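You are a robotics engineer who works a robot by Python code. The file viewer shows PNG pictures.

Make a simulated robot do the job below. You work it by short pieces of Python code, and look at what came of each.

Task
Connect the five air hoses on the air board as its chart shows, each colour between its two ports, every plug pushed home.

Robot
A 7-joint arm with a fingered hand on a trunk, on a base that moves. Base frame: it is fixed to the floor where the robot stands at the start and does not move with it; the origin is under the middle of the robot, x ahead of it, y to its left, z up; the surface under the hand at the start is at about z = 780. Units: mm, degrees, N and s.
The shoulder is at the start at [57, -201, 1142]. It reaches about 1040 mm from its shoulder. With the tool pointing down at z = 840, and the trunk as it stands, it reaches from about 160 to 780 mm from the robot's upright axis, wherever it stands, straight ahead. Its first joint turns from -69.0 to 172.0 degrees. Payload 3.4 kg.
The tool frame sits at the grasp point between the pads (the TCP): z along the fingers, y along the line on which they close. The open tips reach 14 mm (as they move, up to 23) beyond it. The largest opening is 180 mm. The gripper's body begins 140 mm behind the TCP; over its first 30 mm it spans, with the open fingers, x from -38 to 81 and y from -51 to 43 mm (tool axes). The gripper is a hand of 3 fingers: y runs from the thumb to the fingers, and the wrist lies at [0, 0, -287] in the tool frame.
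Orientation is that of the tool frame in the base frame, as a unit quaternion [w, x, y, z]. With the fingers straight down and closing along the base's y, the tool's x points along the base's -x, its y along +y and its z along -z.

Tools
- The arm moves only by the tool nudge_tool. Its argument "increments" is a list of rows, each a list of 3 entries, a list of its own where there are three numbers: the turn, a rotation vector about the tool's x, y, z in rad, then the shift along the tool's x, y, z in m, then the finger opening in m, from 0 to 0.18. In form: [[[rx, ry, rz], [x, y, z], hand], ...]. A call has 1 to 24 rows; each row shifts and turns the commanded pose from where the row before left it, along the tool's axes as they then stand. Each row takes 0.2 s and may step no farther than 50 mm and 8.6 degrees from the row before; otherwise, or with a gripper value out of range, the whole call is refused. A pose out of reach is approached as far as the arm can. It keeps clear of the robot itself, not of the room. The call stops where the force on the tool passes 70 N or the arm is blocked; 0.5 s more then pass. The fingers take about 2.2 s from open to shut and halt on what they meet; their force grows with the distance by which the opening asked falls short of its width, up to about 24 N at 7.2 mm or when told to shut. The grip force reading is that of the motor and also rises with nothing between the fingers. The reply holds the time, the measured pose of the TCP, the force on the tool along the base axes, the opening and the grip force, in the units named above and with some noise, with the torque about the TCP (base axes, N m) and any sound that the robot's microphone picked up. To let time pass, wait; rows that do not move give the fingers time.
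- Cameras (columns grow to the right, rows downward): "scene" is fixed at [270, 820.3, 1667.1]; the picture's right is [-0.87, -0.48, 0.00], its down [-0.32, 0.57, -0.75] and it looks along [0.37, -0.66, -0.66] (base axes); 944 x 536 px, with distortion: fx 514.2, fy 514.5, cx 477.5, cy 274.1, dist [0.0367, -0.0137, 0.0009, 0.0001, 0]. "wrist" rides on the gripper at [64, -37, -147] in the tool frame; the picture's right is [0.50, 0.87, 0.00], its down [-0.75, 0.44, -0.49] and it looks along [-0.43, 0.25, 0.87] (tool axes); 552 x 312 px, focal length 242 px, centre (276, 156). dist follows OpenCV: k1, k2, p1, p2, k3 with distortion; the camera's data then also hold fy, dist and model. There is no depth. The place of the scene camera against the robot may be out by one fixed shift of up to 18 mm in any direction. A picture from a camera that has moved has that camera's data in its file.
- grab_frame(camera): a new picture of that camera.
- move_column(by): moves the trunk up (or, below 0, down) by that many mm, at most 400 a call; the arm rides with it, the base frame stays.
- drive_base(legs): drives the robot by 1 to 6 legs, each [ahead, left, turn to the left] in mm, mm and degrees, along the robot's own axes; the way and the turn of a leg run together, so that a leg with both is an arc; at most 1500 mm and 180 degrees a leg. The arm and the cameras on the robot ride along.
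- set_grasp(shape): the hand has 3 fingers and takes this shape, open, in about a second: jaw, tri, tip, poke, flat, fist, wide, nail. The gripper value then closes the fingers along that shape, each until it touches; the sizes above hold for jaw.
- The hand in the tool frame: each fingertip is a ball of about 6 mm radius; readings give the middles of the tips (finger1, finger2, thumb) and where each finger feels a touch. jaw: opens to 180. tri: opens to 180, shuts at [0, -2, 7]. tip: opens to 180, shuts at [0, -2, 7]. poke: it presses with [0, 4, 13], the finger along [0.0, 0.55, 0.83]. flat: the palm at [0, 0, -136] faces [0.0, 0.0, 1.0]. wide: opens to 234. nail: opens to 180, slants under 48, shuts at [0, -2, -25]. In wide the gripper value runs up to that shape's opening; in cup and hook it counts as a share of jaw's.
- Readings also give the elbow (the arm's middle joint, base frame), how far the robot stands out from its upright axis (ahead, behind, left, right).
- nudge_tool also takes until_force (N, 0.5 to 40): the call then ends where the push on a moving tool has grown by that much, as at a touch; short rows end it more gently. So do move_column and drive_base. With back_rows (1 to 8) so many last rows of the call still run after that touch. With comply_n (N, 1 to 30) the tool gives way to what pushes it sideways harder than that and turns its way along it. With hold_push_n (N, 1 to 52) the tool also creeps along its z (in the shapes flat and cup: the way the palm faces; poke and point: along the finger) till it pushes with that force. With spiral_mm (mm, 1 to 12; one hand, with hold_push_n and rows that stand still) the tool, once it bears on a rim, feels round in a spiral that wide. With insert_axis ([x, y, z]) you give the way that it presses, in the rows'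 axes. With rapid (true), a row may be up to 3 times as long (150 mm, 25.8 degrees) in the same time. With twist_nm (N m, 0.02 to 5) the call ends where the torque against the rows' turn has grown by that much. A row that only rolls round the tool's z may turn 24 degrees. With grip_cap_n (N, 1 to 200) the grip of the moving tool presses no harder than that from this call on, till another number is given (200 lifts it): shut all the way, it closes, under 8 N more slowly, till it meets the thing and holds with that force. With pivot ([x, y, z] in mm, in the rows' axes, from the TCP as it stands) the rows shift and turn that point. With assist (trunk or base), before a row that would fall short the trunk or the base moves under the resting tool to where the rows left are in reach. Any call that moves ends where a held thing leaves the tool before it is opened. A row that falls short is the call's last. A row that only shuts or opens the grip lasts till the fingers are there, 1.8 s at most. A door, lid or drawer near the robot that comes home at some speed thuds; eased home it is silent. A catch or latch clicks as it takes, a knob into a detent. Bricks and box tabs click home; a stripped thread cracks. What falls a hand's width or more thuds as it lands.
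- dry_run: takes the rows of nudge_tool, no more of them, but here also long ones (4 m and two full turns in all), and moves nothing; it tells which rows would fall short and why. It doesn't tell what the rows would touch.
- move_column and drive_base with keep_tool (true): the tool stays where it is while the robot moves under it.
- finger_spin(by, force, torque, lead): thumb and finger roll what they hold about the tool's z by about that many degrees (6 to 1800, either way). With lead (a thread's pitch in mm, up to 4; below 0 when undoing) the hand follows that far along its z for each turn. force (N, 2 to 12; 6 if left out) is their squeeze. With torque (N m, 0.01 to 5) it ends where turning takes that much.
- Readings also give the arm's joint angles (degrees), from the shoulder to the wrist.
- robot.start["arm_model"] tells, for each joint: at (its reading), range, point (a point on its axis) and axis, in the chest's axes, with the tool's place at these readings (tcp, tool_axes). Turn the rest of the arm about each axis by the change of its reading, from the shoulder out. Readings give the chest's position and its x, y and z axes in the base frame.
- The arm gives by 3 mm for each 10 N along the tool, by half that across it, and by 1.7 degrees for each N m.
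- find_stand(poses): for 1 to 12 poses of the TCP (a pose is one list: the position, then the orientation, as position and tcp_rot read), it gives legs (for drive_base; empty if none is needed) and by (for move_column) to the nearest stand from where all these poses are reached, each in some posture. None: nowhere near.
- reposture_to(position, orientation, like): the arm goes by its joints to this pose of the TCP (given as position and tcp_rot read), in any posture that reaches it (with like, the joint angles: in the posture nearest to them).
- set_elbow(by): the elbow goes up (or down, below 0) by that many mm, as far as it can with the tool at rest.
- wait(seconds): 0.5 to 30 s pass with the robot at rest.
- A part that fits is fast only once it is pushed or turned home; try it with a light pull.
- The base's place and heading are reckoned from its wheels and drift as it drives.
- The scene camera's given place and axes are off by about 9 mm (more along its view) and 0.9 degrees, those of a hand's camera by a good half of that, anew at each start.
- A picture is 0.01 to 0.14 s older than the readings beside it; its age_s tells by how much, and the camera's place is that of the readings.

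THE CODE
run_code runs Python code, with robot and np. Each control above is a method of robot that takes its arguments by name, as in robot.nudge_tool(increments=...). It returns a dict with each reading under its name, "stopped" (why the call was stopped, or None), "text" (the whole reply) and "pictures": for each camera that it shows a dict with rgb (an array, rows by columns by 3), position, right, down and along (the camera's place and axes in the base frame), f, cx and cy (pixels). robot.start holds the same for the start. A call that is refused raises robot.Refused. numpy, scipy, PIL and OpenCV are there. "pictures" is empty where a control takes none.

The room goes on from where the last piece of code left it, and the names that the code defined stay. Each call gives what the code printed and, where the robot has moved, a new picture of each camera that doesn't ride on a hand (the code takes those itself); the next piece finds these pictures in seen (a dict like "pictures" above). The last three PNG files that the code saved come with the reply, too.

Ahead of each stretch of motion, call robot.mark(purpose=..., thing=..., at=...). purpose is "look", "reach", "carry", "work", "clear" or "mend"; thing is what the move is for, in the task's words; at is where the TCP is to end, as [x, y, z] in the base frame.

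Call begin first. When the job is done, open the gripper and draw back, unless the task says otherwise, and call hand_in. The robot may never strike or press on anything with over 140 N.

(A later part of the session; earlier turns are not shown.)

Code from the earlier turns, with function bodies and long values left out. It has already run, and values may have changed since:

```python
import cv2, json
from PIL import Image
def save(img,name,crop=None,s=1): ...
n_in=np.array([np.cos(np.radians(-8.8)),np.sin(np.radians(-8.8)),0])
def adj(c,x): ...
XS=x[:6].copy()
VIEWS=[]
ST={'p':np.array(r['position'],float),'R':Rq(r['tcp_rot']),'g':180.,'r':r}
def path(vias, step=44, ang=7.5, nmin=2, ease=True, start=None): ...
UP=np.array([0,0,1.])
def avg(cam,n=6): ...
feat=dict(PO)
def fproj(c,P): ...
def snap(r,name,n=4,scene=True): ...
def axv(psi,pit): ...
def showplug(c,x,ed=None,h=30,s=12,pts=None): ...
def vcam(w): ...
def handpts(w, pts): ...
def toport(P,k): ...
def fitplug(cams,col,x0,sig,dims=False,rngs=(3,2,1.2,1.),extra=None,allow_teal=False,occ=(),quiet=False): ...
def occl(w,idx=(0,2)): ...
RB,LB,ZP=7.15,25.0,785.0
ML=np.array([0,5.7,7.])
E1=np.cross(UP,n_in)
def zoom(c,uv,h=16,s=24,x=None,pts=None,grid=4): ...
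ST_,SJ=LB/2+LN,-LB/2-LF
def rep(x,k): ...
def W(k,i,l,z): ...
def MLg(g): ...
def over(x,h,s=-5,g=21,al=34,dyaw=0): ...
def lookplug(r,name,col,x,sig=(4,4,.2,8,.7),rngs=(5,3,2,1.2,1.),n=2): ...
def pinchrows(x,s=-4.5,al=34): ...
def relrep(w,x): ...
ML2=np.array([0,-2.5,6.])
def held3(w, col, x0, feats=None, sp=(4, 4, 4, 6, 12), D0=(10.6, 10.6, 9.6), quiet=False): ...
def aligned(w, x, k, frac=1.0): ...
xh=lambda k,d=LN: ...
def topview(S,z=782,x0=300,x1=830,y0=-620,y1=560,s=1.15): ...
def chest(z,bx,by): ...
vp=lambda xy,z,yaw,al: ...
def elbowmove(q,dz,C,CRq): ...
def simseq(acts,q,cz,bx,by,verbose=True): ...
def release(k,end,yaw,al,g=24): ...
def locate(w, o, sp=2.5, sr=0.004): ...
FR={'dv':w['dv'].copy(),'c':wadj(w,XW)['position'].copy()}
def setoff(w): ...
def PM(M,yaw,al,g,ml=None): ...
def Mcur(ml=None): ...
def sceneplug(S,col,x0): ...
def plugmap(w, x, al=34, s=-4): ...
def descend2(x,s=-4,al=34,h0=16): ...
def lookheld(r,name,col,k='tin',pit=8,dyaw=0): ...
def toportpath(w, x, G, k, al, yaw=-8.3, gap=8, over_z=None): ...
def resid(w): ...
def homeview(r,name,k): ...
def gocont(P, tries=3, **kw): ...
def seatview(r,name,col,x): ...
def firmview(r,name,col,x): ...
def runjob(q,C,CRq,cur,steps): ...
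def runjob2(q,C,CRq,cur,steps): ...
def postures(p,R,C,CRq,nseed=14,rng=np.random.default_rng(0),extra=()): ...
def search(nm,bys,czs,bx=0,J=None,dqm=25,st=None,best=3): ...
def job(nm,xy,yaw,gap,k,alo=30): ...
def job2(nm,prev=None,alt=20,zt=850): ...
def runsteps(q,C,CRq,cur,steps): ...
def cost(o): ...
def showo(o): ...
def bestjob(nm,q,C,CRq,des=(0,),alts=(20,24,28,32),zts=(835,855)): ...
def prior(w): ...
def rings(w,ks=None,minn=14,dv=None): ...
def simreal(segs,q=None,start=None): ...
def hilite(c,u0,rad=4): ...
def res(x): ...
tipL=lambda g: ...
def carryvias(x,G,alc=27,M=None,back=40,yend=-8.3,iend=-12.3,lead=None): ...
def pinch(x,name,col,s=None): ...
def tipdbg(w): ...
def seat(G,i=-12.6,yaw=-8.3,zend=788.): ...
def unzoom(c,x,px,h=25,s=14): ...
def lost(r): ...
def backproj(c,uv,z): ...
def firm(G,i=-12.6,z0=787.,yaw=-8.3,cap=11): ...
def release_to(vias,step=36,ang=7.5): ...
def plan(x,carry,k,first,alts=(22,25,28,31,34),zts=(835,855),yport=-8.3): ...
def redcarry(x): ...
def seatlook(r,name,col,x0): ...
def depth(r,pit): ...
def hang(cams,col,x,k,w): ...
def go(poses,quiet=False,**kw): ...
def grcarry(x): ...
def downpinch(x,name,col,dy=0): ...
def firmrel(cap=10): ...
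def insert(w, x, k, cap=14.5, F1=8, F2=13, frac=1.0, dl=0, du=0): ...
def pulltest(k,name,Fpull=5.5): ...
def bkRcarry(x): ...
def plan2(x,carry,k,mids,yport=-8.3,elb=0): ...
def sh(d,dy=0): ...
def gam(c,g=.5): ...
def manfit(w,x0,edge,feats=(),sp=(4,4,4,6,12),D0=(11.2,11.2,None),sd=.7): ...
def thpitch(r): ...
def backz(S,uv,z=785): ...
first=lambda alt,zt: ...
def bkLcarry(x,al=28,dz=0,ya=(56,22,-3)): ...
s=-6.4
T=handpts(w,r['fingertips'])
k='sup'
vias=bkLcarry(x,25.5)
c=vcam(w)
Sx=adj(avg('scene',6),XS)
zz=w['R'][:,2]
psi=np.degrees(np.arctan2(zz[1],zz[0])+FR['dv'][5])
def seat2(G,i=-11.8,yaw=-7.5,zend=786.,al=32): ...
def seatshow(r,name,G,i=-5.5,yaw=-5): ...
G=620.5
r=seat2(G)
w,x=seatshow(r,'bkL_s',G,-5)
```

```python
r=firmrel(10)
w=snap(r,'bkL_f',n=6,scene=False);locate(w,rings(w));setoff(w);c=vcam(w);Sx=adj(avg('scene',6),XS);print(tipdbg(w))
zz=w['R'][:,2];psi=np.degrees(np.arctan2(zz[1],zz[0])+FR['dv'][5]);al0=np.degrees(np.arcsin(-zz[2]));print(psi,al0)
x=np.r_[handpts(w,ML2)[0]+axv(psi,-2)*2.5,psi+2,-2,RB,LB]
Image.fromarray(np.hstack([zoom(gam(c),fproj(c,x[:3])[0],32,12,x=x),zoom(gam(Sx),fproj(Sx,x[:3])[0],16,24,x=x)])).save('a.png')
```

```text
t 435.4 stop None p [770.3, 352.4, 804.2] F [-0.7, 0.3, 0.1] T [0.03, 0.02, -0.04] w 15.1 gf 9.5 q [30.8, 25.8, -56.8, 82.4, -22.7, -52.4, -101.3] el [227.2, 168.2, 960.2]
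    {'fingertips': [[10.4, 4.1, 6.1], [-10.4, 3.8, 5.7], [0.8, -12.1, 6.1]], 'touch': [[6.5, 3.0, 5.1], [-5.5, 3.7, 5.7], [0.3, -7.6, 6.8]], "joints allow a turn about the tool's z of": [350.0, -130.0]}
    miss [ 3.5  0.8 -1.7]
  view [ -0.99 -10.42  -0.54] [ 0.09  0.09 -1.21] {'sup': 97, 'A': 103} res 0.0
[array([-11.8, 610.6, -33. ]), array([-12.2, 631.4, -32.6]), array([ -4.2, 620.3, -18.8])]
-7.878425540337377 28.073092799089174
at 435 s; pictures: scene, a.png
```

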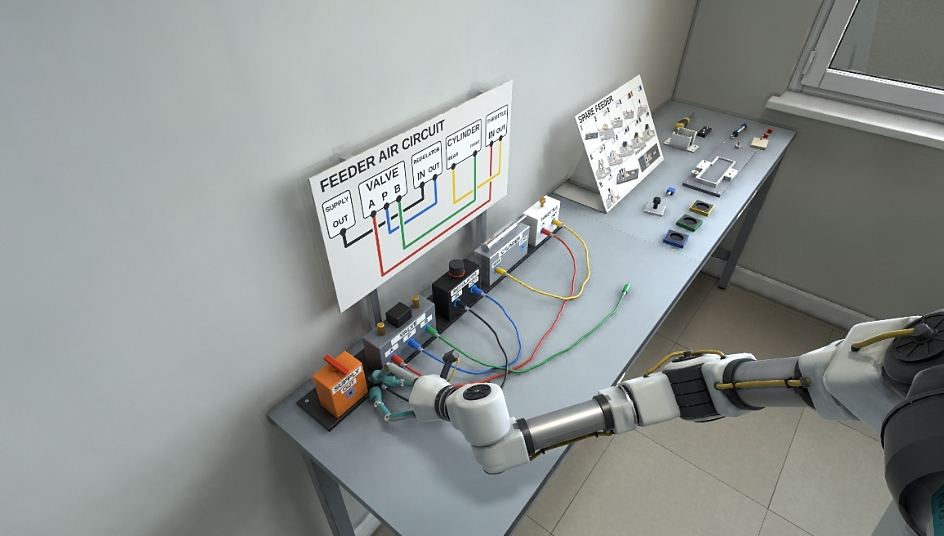

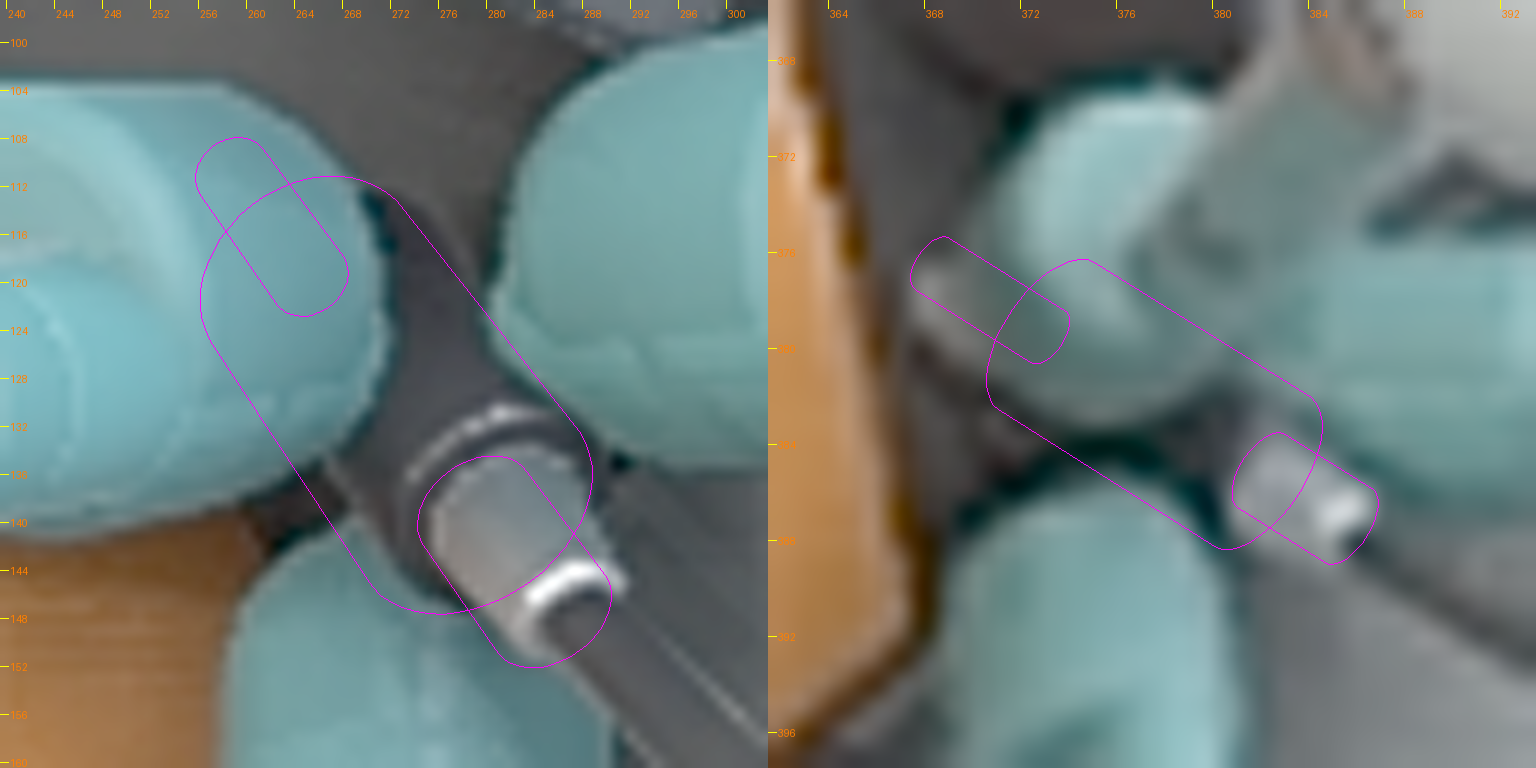

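```python
edge=[(266.3,134.8),(269,139.3),(273.2,145),(277,147.2),(271.3,112.2),(275.3,114.3),(278.3,118.6),(289.8,135.8)]
x=manfit(w,x,edge,feats=[(None,-22.5,np.array([287,147.6]),.7),(Sx,-22.5,np.array([385.6,387.7]),1.),(Sx,24,np.array([368.8,377.8]),1.)],D0=(10.6,10.6,9.6))
yaw=psi+(-8.3-x[3])*.8;al=float(np.clip(al0+x[4],24,29));print(yaw,al,toport(x[:3],'tin'))
assert abs(x[3]-psi)<6 and abs(x[4])<8
P=path(toportpath(w,x,G,k,al,yaw),step=18,ang=4.5)
robot.mark(purpose='carry',thing='left plug of the black hose to the supply OUT port',at=list(map(float,P[-1][0])))
r=gocont(P)
w=snap(r,'bkL_p',n=6,scene=False);w['S']=Sx=adj(avg('scene',6),XS);locate(w,rings(w));setoff(w);c=vcam(w);print(tipdbg(w))
x=np.r_[W(k,-34.3,0,828),-8.3,0,RB,LB]
Image.fromarray(np.hstack([zoom(gam(c),fproj(c,x[:3])[0],32,12,x=x,pts=feat[k]),zoom(gam(Sx),fproj(Sx,x[:3])[0],16,24,x=x,pts=feat[k])])).save('a.png');save(w['rgb'],'b.png',None,2)
```

```text
man [781.15 338.72 798.72  -6.1   -3.25] sd [0.95 0.33 0.77 0.96 1.71] res [ 0.3  0.1  0.7 -0.4  0.2 -0.4  0.1  0.6  0.4  1.1  1.4  0.  -0.1  0.   0.   0.4 -0.2  0.1 -0.1 -0.5 -0.  -0.1]
  tips in plug frame [[-6.1, -10.1, -4.1], [-5.8, 10.7, -3.7], [1.0, -0.6, 10.6]]
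-9.638772776533438 24.818435094230175 [ -5.84 620.93 -29.27]
t 437.3 stop None p [749.4, 416.4, 834.1] F [-0.4, 0.6, -0.5] T [-0.01, -0.03, 0.01] w 16.5 gf 10.1 q [30.1, 19.7, -58.3, 85.2, -29.6, -61.1, -99.7] el [230.5, 210.4, 946.9]
    {'fingertips': [[10.4, 4.1, 6.1], [-10.4, 3.8, 5.7], [0.0, -11.0, 5.6]], 'touch': [[7.3, 2.6, 4.8], [-6.0, 3.1, 5.9], [-0.4, -7.5, 6.4]], "joints allow a turn about the tool's z of": [320.0, -130.0]}
    miss [ 3.1 -0.9 -0.5]
  view [  0.26 -10.11  -0.88] [ 0.05  0.11 -1.2 ] {'sup': 49} res 0.0
[array([-40.6, 671.5,  -3.3]), array([-40.4, 692.3,  -2.8]), array([-34.5, 681.8,  10.7])]
at 437 s; pictures: scene, a.png, b.png
```

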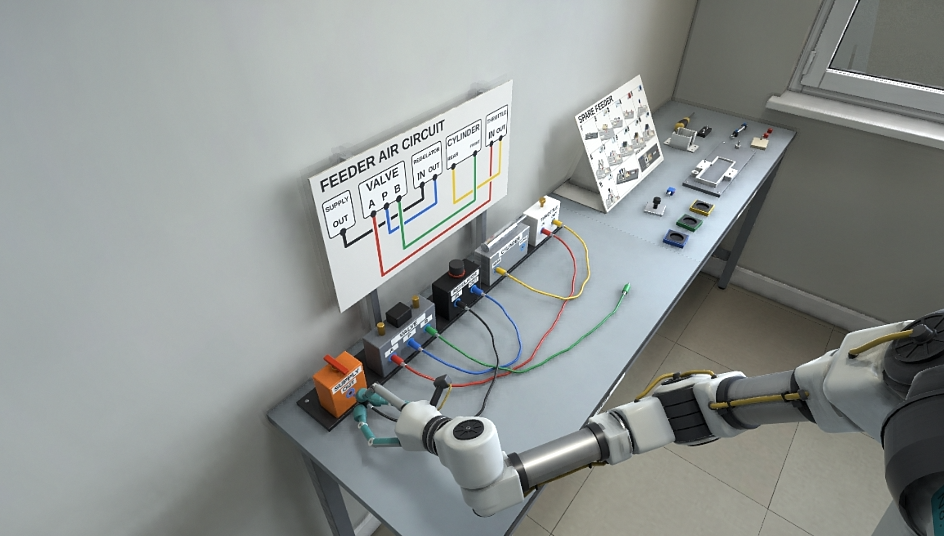

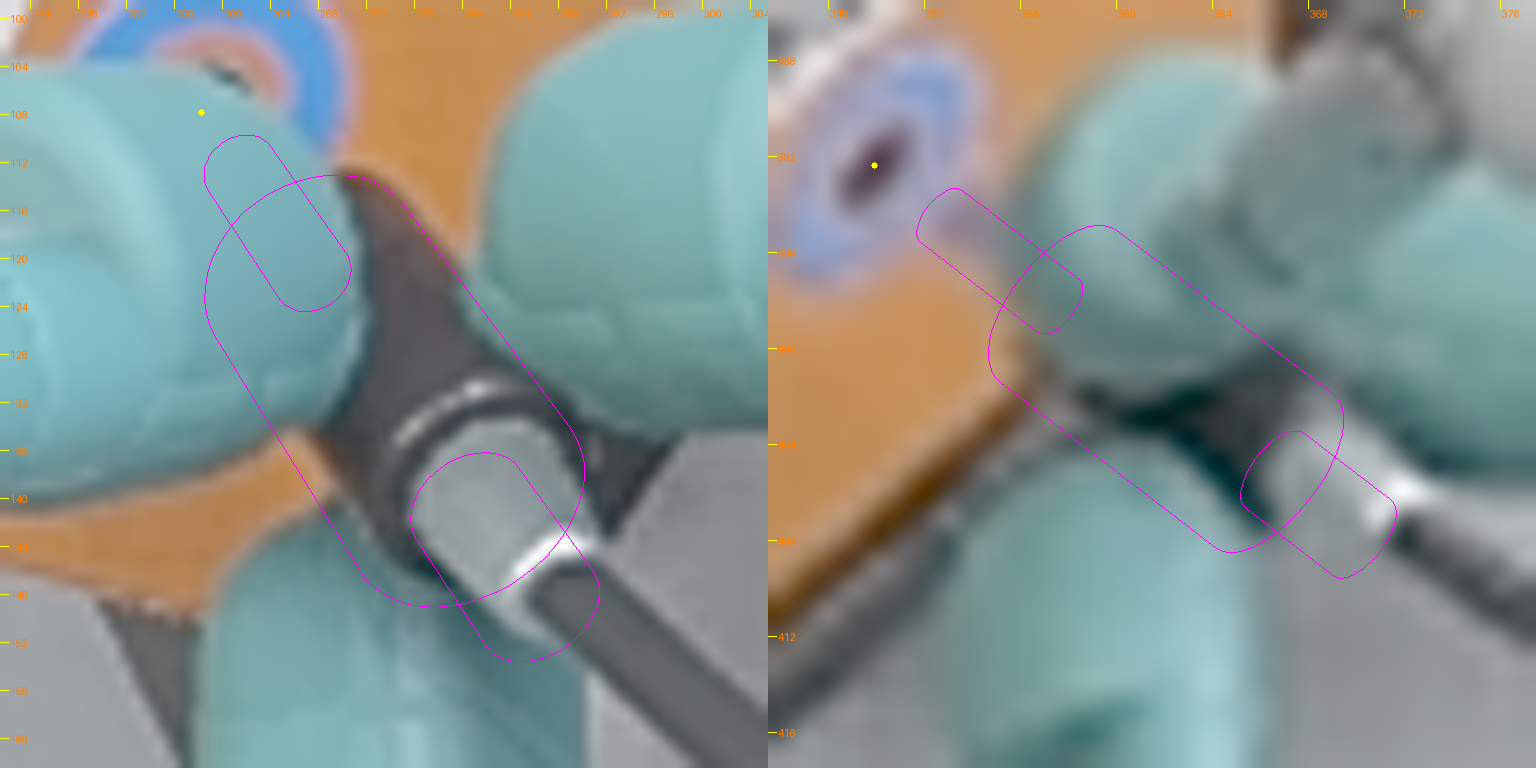

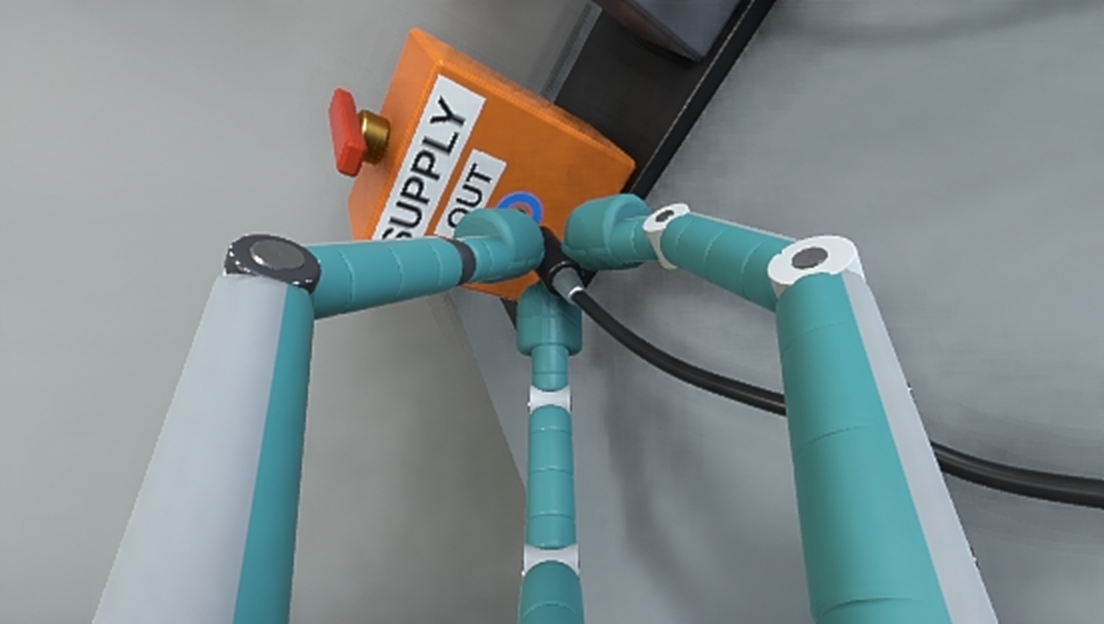

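```python
edge=[(270.3,112.3),(273.5,113.4),(276,116),(279,120),(266.5,134.9),(269,139.1),(273,144.4),(277,146.9),(289.8,135.8),(290.4,139)]
x=manfit(w,x,edge,feats=[(None,-22.5,np.array([288.2,147.3]),.7),(Sx,-22.5,np.array([371.5,406.8]),1.),(Sx,24,np.array([353.7,394.7]),1.)],D0=(10.6,10.6,9.6))
rep(x,k)
Image.fromarray(np.hstack([zoom(gam(c),fproj(c,x[:3])[0],32,12,x=x,pts=feat[k]),zoom(gam(Sx,.7),fproj(Sx,x[:3])[0],16,24,x=x,pts=feat[k])])).save('a.png')
x3,ed=held3(w,'bk',x[:5],feats=[(c,-22.5,np.array([288.2,147.3]),.7),(Sx,-22.5,np.array([371.5,406.8]),1.)]);rep(x3,k)
```

```text
man [761.56 403.03 828.63  -6.85   1.32] sd [0.84 0.24 0.58 0.86 1.64] res [-0.  -0.1 -0.2  0.3  0.5 -0.3  0.2  0.1  1.5 -0.9  0.2  0.9  0.6 -0.2  0.1 -0.4  0.5  0.1 -0.1 -0.1 -0.3  0.2  0.2  0.1]
  tips in plug frame [[-6.4, -10.0, -3.8], [-5.7, 10.7, -3.3], [0.2, 0.0, 10.0]]
  tip (in,left,up) [-8.29 -0.6   1.2 ] yaw 1.5 pitch 1.3
bk fit [761.67 403.05 828.17  -6.01   0.98] sd [1.05 0.27 0.67 0.83 1.51] n [21] rms 0.37
  tips in plug frame [[-6.7, -10.0, -3.3], [-5.6, 10.8, -2.9], [0.1, 0.0, 10.5]]
  tip (in,left,up) [-8.19 -0.18  0.59] yaw 2.3 pitch 1.0
at 437 s; pictures: a.png
```

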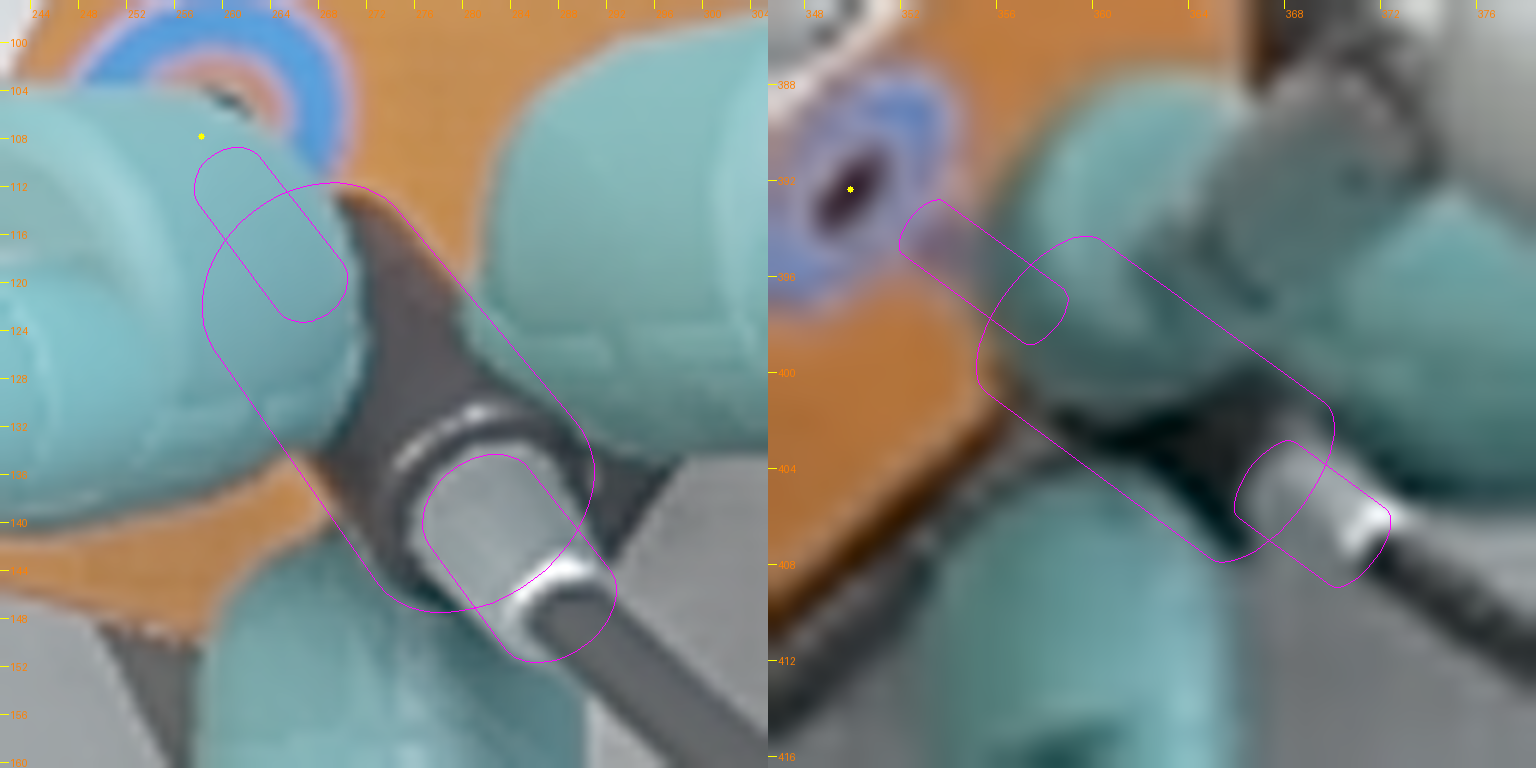

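```python
x=(x+x3)/2
r=insert(w,x,k,frac=.8)
w=homeview(r,'bkL_h',k)
```

```text
t 439.3 stop stopped in row 8: the held thing left the tool; the commanded pose is now the measured one p [764.1, 417.8, 834.1] F [-0.2, 0.3, -0.5] T [0.02, 0.02, 0.0] w 2.0 gf 0.1 q [31.8, 17.8, -57.9, 82.1, -28.4, -61.6, -99.8] el [240.3, 223.0, 951.9]
    {'fingertips': [[6.1, 3.2, 6.8], [-5.5, 3.6, 6.5], [-0.3, -8.0, 7.1]], "joints allow a turn about the tool's z of": [320.0, -130.0], 'stopped in row 8': 'the held thing left the tool; the commanded pose is now the measured one'}
    miss [-0.4  1.8 -0.2]
CHECK
  view [  0.34 -10.31  -0.84] [ 0.05  0.11 -1.2 ] {'sup': 42} res 0.0
  fingers at [-24.35   1.07   3.  ]
at 439 s; pictures: scene, a.png
```

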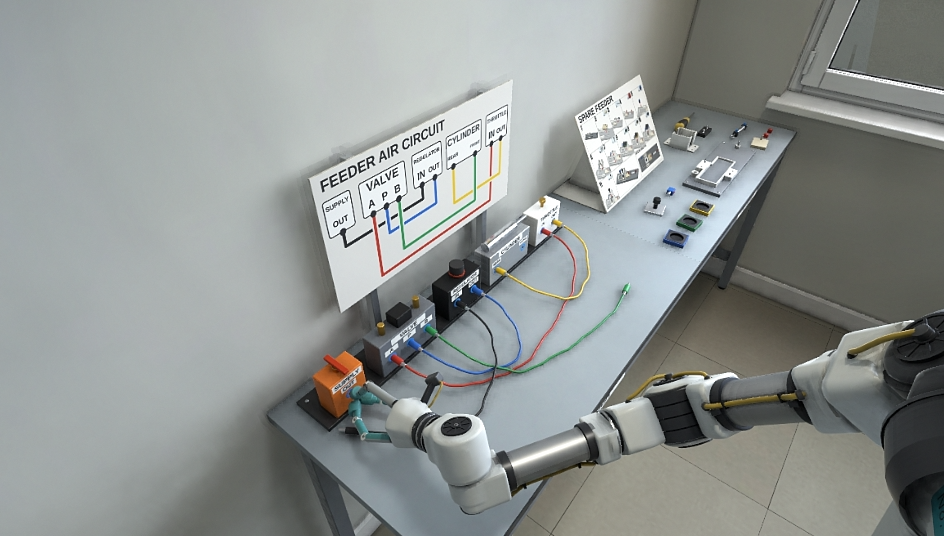

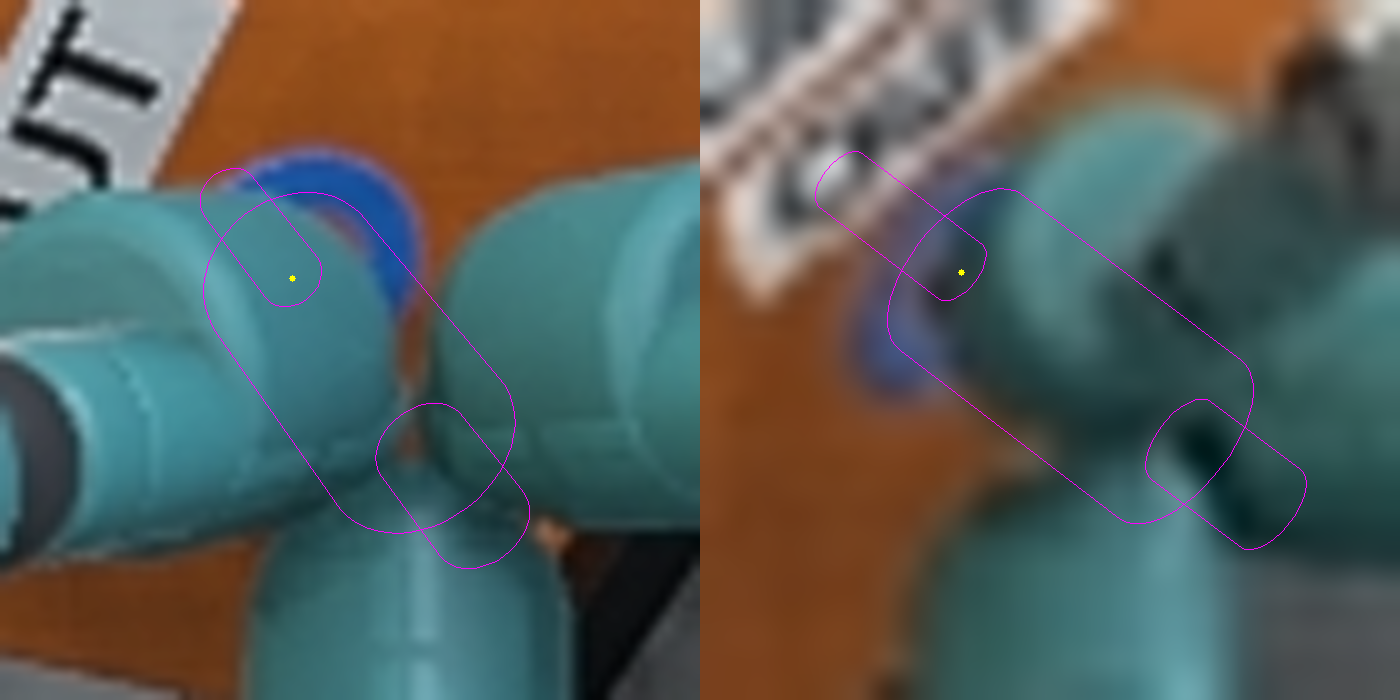

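```python
Sx=adj(avg('scene',8),XS);c=vcam(w)
p=backz(Sx,np.array([352.,431]));print(p,toport(np.r_[p,785],'tin'))
Image.fromarray(zoom(gam(Sx,.7),np.array([375,420]),55,8,grid=10)).save('a.png');save(w['rgb'],'b.png',None,2)
Image.fromarray(topview(Sx,x0=400,x1=860,y0=0,y1=560,s=2)).save('c.png')
```

```text
[760.8 444.2] [-41.24 722.35 -42.99]
at 439 s; pictures: a.png, b.png, c.png
```

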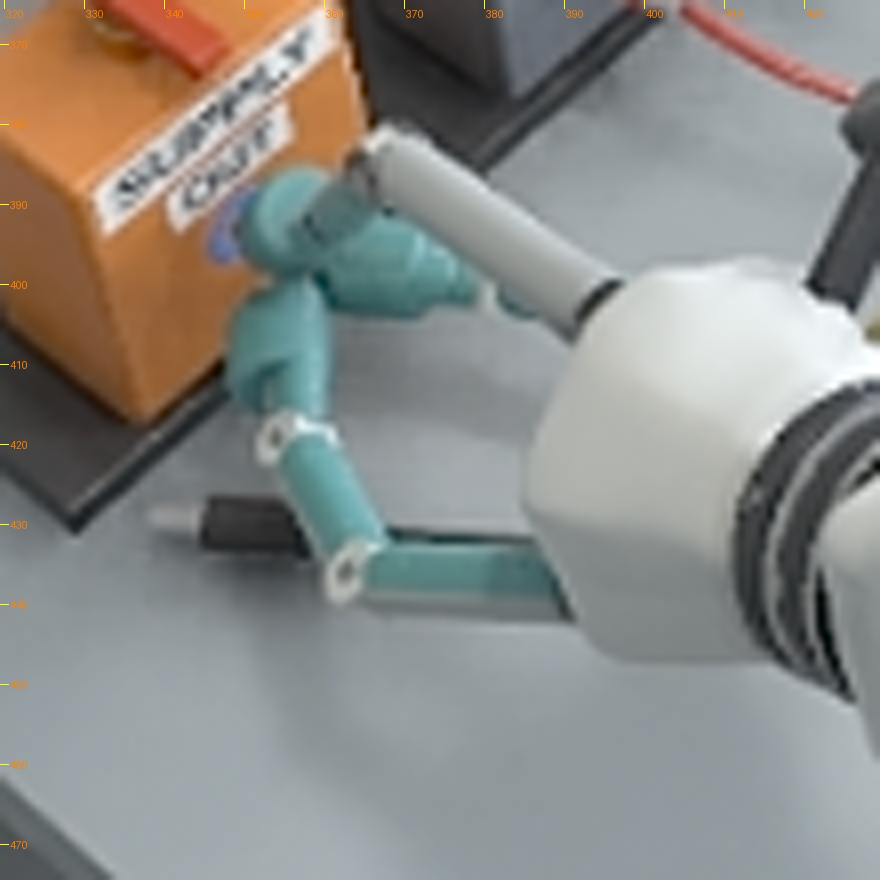

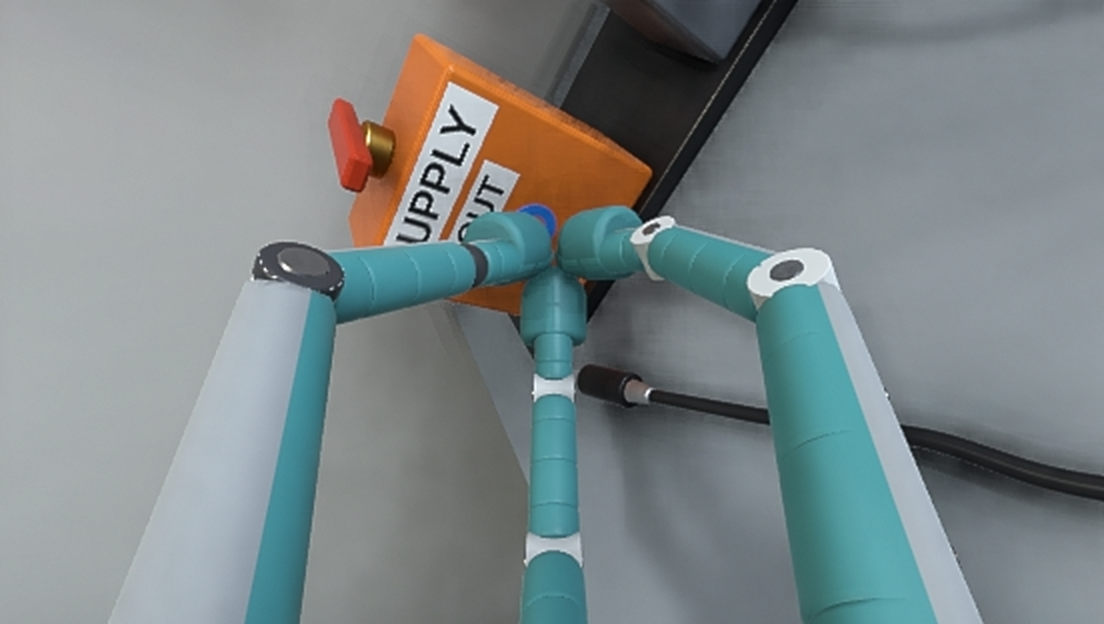

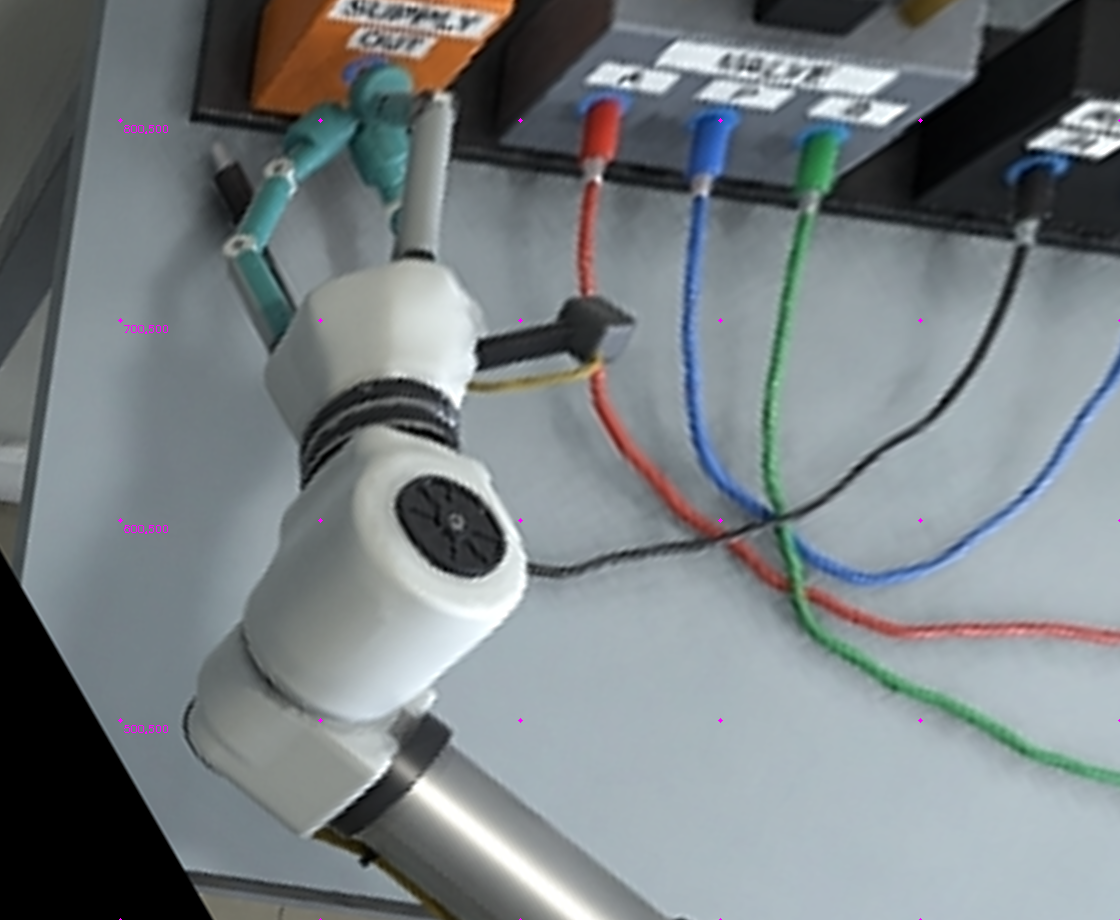

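```python
print(ML,ML2)
V={}
for v in VIEWS: V[v['name']]=v
for nm,kk in (('bkR_p','rin'),('bkR_h','rin'),('bkL_p','sup'),('bkL_h','sup')):
    v=V[nm];zz=v['R'][:,2];print(nm,toport(handpts(v,ML2)[0],kk),np.degrees(np.arcsin(-zz[2])).round(2),np.degrees(np.arctan2(zz[1],zz[0])).round(2),np.degrees(np.arcsin(v['R'][2,0])).round(2),v['p'].round(1))
v0,v1=V['bkL_p'],V['bkL_h']
tip=x[:3]+axv(x[3],x[4])*ST_;o0=handpts(v0,[[0,0,0],[1,0,0],[0,1,0],[0,0,1]]);tl=(o0[1:]-o0[0])@(tip-o0[0]);print(tl,toport(handpts(v0,tl)[0],k),toport(handpts(v1,tl)[0],k))
print([ (v['name']) for v in VIEWS[-70:]])
```

```text
[0.  5.7 7. ] [ 0.  -2.5  6. ]
bkR_p [-36.83  -1.18   3.4 ] 25.58 -8.73 0.15 [710.   99.8 834. ]
bkR_h [-11.11   0.25   3.53] 25.57 -8.67 0.15 [735.8  97.6 833.1]
bkL_p [-37.77  -1.15   2.73] 24.71 -8.43 -0.16 [750.  417.4 832.9]
bkL_h [-24.35   1.07   3.  ] 25.5 -9.98 -0.21 [763.6 418.  833.3]
[ -1.39 -13.23  33.55] [-8.24 -0.39  0.89] [5.16 1.02 0.76]
['bl_t', 'bl_i', 'bl_h3', 'bl3_d', 'bl3_p', 'bl_g3', 'bl_s3', 'bl_f3', 'bl_t3', 'bl_i3', 'bl_pull', 'rl_h', 'rl_d', 'rl_p', 'rl_g', 'rl_s', 'rl_s2', 'rl_s3', 'rl_f', 'rl_t', 'rl_i', 'rl_i2', 'rl_i3', 'rl_i4', 'rl_i5', 'rl_i6', 'rl_i7', 'rl_pull', 'gl_h', 'gl_d', 'gl_p', 'gl_g', 'gl_s', 'gl_s2', 'gl_f', 'gl_t', 'gl_i', 'gl_pull', 'gl_pull2', 'kr_h', 'kr_a', 'kr_d', 'kr_p', 'bkR_chk', 'bkR_chk', 'bkR_c', 'bkR_c', 'bkR_s', 'bkR_s2', 'bkR_s3', 'bkR_s4', 'bkR_f', 'bkR_p', 'bkR_h', 'bkR_t', 'bkL', 'bkL', 'bkL_d', 'bkL_p', 'bkL_p', 'bkL_p2', 'bkL_p3', 'bkL_p4', 'bkL_d2', 'bkL_p5', 'bkL_c', 'bkL_s', 'bkL_f', 'bkL_p', 'bkL_h']
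at 439 s; pictures: none, as the robot has not moved
```

```python
xs=sceneplug(Sx,'bk',[763,445.5,27])
w=snap(ST['r'],'bkL_fell',n=4,scene=False);locate(w,rings(w));setoff(w);c=vcam(w)
x,ed=fitplug([c],'bk',np.r_[xs[:2],ZP,xs[3],0],[4,4,.2,6,.7],occ=occl(w),allow_teal=True,rngs=(2,1.5,1.2,1))
Image.fromarray(np.hstack([showplug(gam(c),x,ed[0],32,12),showplug(gam(Sx),x,None,16,24)])).save('a.png');print(toport(x[:3],'tin'))
G=621.
M=Mcur()
P=path([PM(M-n_in*14+E1*12+UP*0,0,29,14),over(x,16,-6.3)],step=22,ang=6)
def carry2(x): return [PM(np.r_[(x[:3]+axv(x[3],0)*-6.3)[:2],795],x[3]-1,32,11),PM(W('tin',-50,700,802),12,30,11),PM(W('tin',-48,650,804),-2,30,11),PM(W('tin',-36,G+3,804),-7,30,11),PM(W('tin',-15,G,802),-7.5,31,11)]
P2=path([over(x,-1,-6.3)],start=P[-1]);P3=path(carry2(x),start=P2[-1],step=20,ang=5)
showo(simreal([('go',P),('pick',P2),('carry',P3)]));print(len(P),len(P3))
```

```text
bk fit [763.65 444.2  785.    26.91   0.  ] sd [5.51 3.43 0.1  3.97 0.5 ] n [2] rms 0.14
  view [  0.34 -10.31  -0.84] [ 0.05  0.11 -1.2 ] {'sup': 42} res 0.0
bk fit [761.62 442.52 784.97  25.65  -0.12] sd [0.46 0.46 0.2  2.68 0.71] n [24] rms 1.25
[-40.18 720.81 -43.02]
   go       41   35  -69   90    9  -32 -129 |  259  112 1019 sv 0.31 e 0 z 950..1019 dq 6
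   pick     40   34  -69   87    8  -30 -129 |  256  119 1011 sv 0.31 e 0 z 1011..1015 dq 1
   carry    29   24  -51   85  -17  -54 -110 |  222  177  953 sv 0.31 e 0 z 947..1006 dq 7
8 10
at 439 s; pictures: c.png, a.png
```

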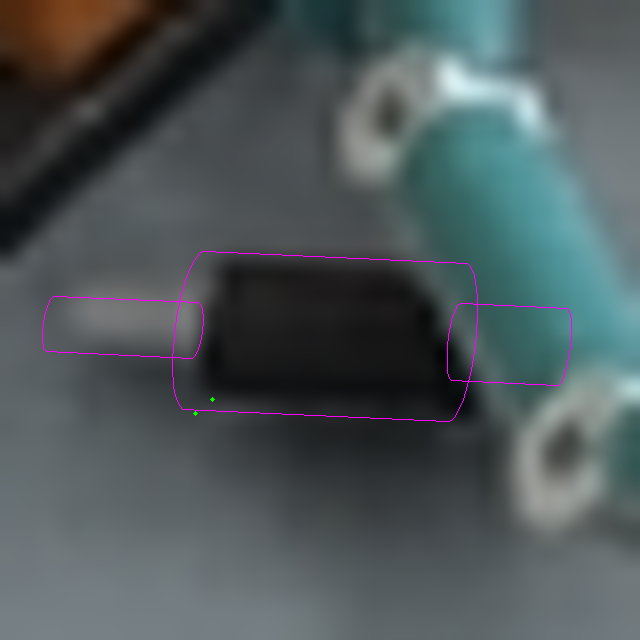

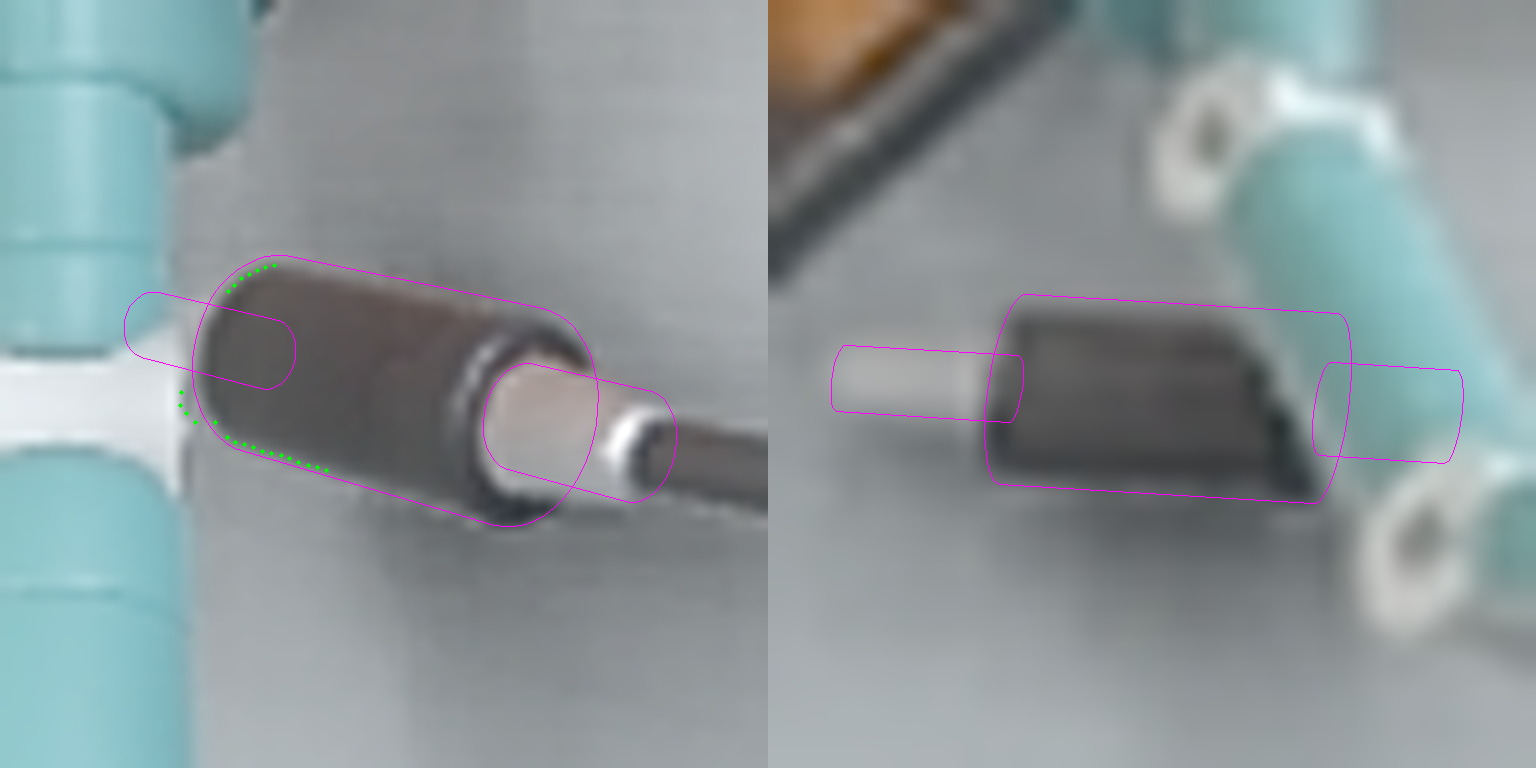

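```python
robot.mark(purpose='mend',thing='pick up the fallen left plug of the black hose',at=list(map(float,over(x,-1,-6.3)[0])))
r=go(P)
w,x=lookplug(r,'bkL2','bk',x,sig=(3,3,.2,3,.7),rngs=(2.5,2,1.2,1),n=4);c=vcam(w)
Image.fromarray(np.hstack([showplug(gam(c),x,None,32,12),plugmap(w,x,s=-6.3)[:720,:720].repeat(1,0)[:720].copy() if False else cv2.resize(plugmap(w,x,s=-6.3),(768,768))])).save('a.png')
```

```text
t 441.4 stop None p [751.2, 449.8, 814.5] F [-0.7, 0.5, -0.1] T [-0.02, -0.01, 0.0] w 18.3 gf 0.1 q [41.7, 35.5, -69.6, 90.4, 8.7, -33.0, -128.3] el [260.5, 111.3, 1021.9]
    {'fingertips': [[13.4, 8.1, 7.6], [-14.1, 7.7, 7.8], [-0.1, -15.8, 6.6]], "joints allow a turn about the tool's z of": [360.0, -140.0]}
    miss [-1.  -2.   0.2]
  view [ -0.22 -11.64  -0.85] [ 0.05  0.1  -1.2 ] {'sup': 124} res 0.0
bk fit [761.62 442.52 785.    25.65   0.  ] sd [3.  3.  0.2 3.  0.7] n [0] rms 0.0
  tips rel [-6.76 -0.08 17.12]
at 441 s; pictures: scene, a.png
```

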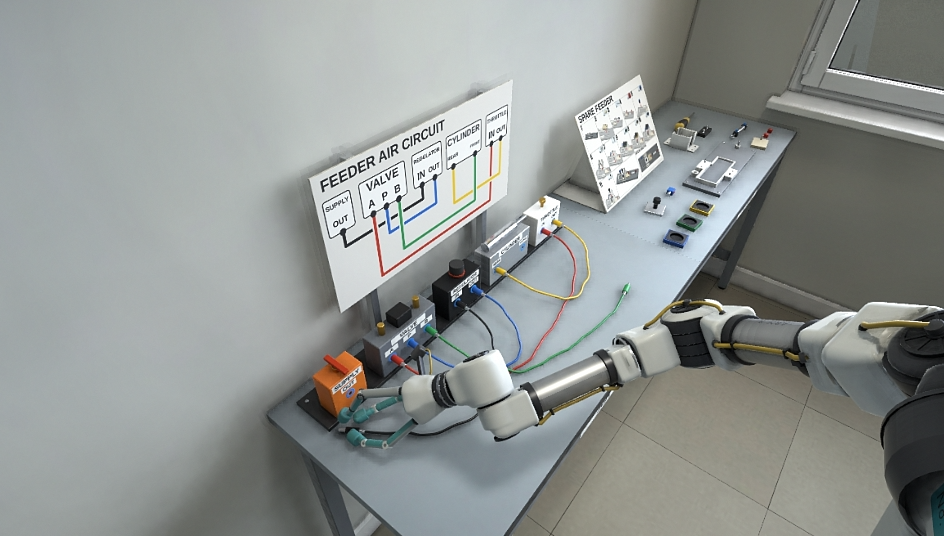

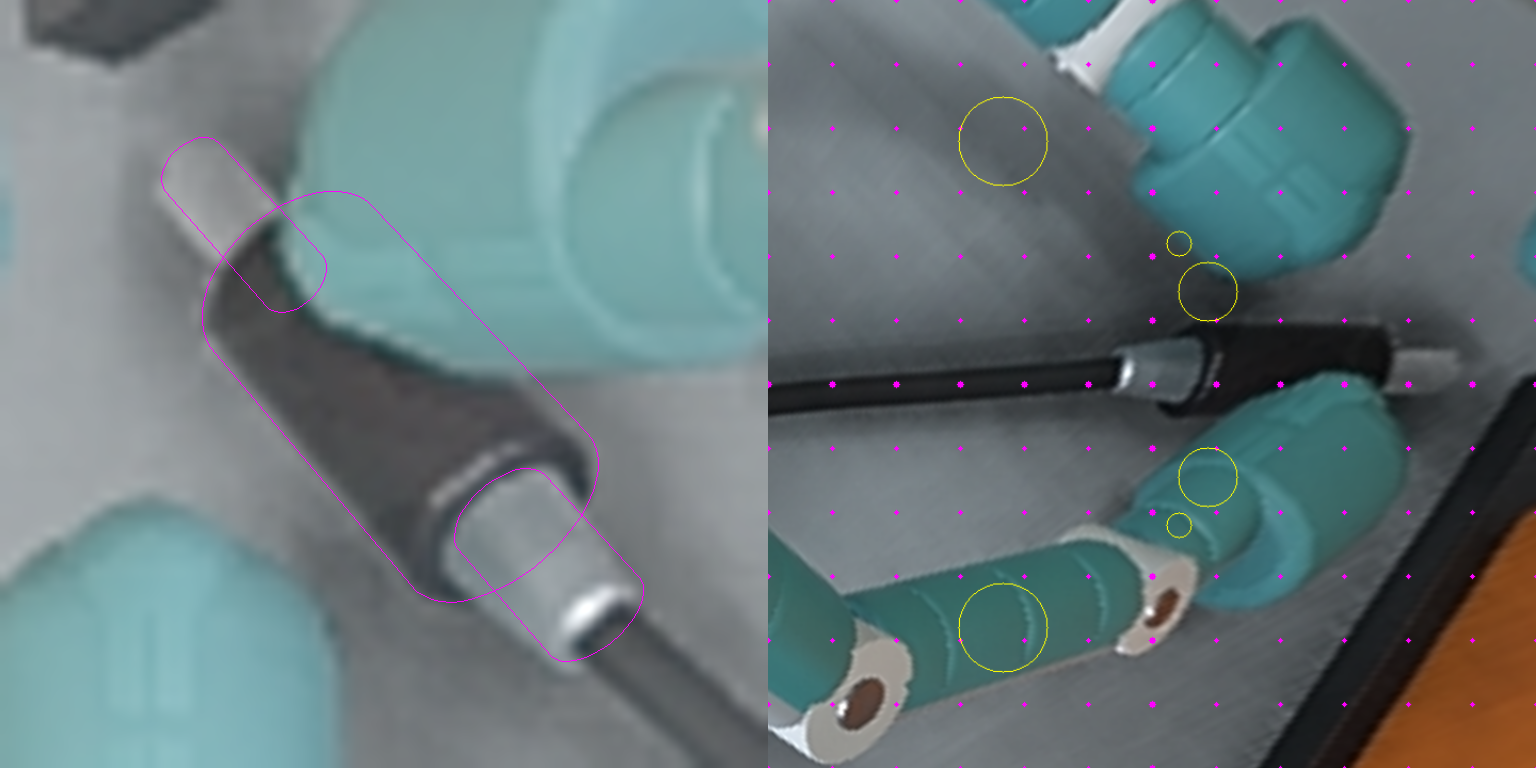

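```python
x[2]=785.2;x[4]=0;s=-6.3
r=go([over(x,11.5,s,21),over(x,6,s,21),over(x,2.2,s,21),over(x,.4,s,21)])
w=snap(r,'bkL2_d',n=5,scene=False);locate(w,rings(w));setoff(w);c=vcam(w)
relrep(w,x);a=axv(x[3],0);print(np.array([a,np.cross(UP,a),UP])@(handpts(w,MLg(21))[0]-x[:3]))
Image.fromarray(zoom(gam(c),fproj(c,x[:3])[0],32,12,x=x)).save('a.png')
```

```text
t 442.5 stop None p [752.2, 451.1, 798.9] F [-0.2, 0.0, 0.1] T [-0.02, 0.02, 0.0] w 18.3 gf 0.2 q [40.4, 34.5, -69.4, 88.0, 7.2, -31.2, -127.9] el [256.1, 118.7, 1014.5]
    {'fingertips': [[13.4, 8.1, 7.6], [-14.1, 7.7, 7.8], [-0.1, -15.8, 6.6]], "joints allow a turn about the tool's z of": [360.0, -150.0]}
    miss [-0.4 -0.9  1.1]
  view [  0.06 -11.17  -0.16] [ 0.06  0.09 -1.2 ] {'sup': 140} res 0.0
  tips in plug frame [[-5.4, -12.6, -0.7], [-5.0, 14.9, -0.5], [7.1, 0.9, 19.7]]
[-5.8   0.81 -0.78]
at 443 s; pictures: scene, a.png
```

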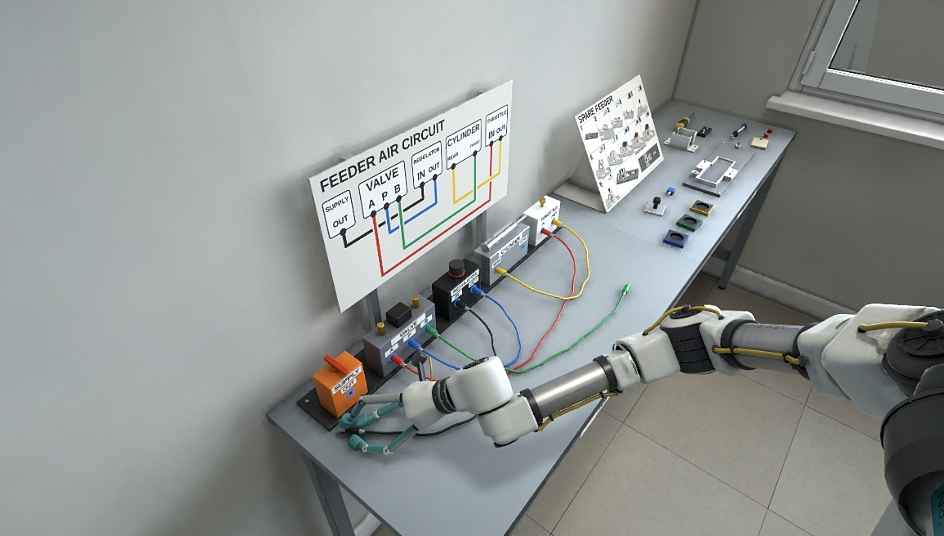

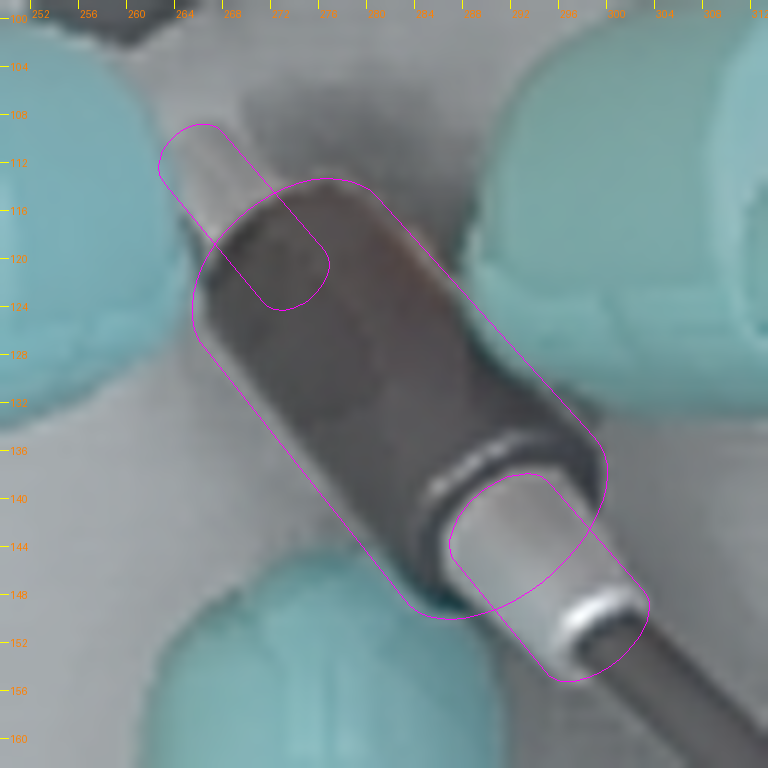

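```python
r=go([over(x,-.9,s,18),over(x,-1.2,s,14.5),over(x,-1.5,s,11)],grip_cap_n=2.5)
w=snap(r,'bkL2_p',n=5,scene=False);locate(w,rings(w));c=vcam(w);relrep(w,x)
Image.fromarray(zoom(gam(c),fproj(c,x[:3])[0],32,12,x=x)).save('a.png')
okp=r['grasp_force']>1.8 and r.get('touch') and r['touch'][0] is not None and r['touch'][1] is not None and r['grip_width']>12.5 and r['contact_force'][2]<3.2
print(okp)
```

```text
t 443.5 stop None p [750.0, 448.6, 794.2] F [0.5, -1.0, -0.8] T [0.0, -0.01, 0.02] w 15.2 gf 1.9 q [40.1, 34.6, -69.3, 87.8, 6.8, -30.8, -127.8] el [253.3, 120.0, 1012.1]
    {'fingertips': [[11.9, 4.6, 8.0], [-12.4, 5.1, 7.2], [-0.6, -10.6, 5.9]], 'touch': [[7.9, 5.5, 6.9], [-6.7, 5.2, 6.2], None], "joints allow a turn about the tool's z of": [360.0, -150.0]}
    miss [-1.3 -1.9 -0.8]
  view [ -0.03 -11.27  -0.28] [ 0.06  0.09 -1.2 ] {'sup': 141} res 0.0
  tips in plug frame [[-5.3, -12.3, -1.0], [-6.2, 12.0, -1.0], [1.4, 0.1, 12.8]]
True
at 444 s; pictures: scene, a.png
```

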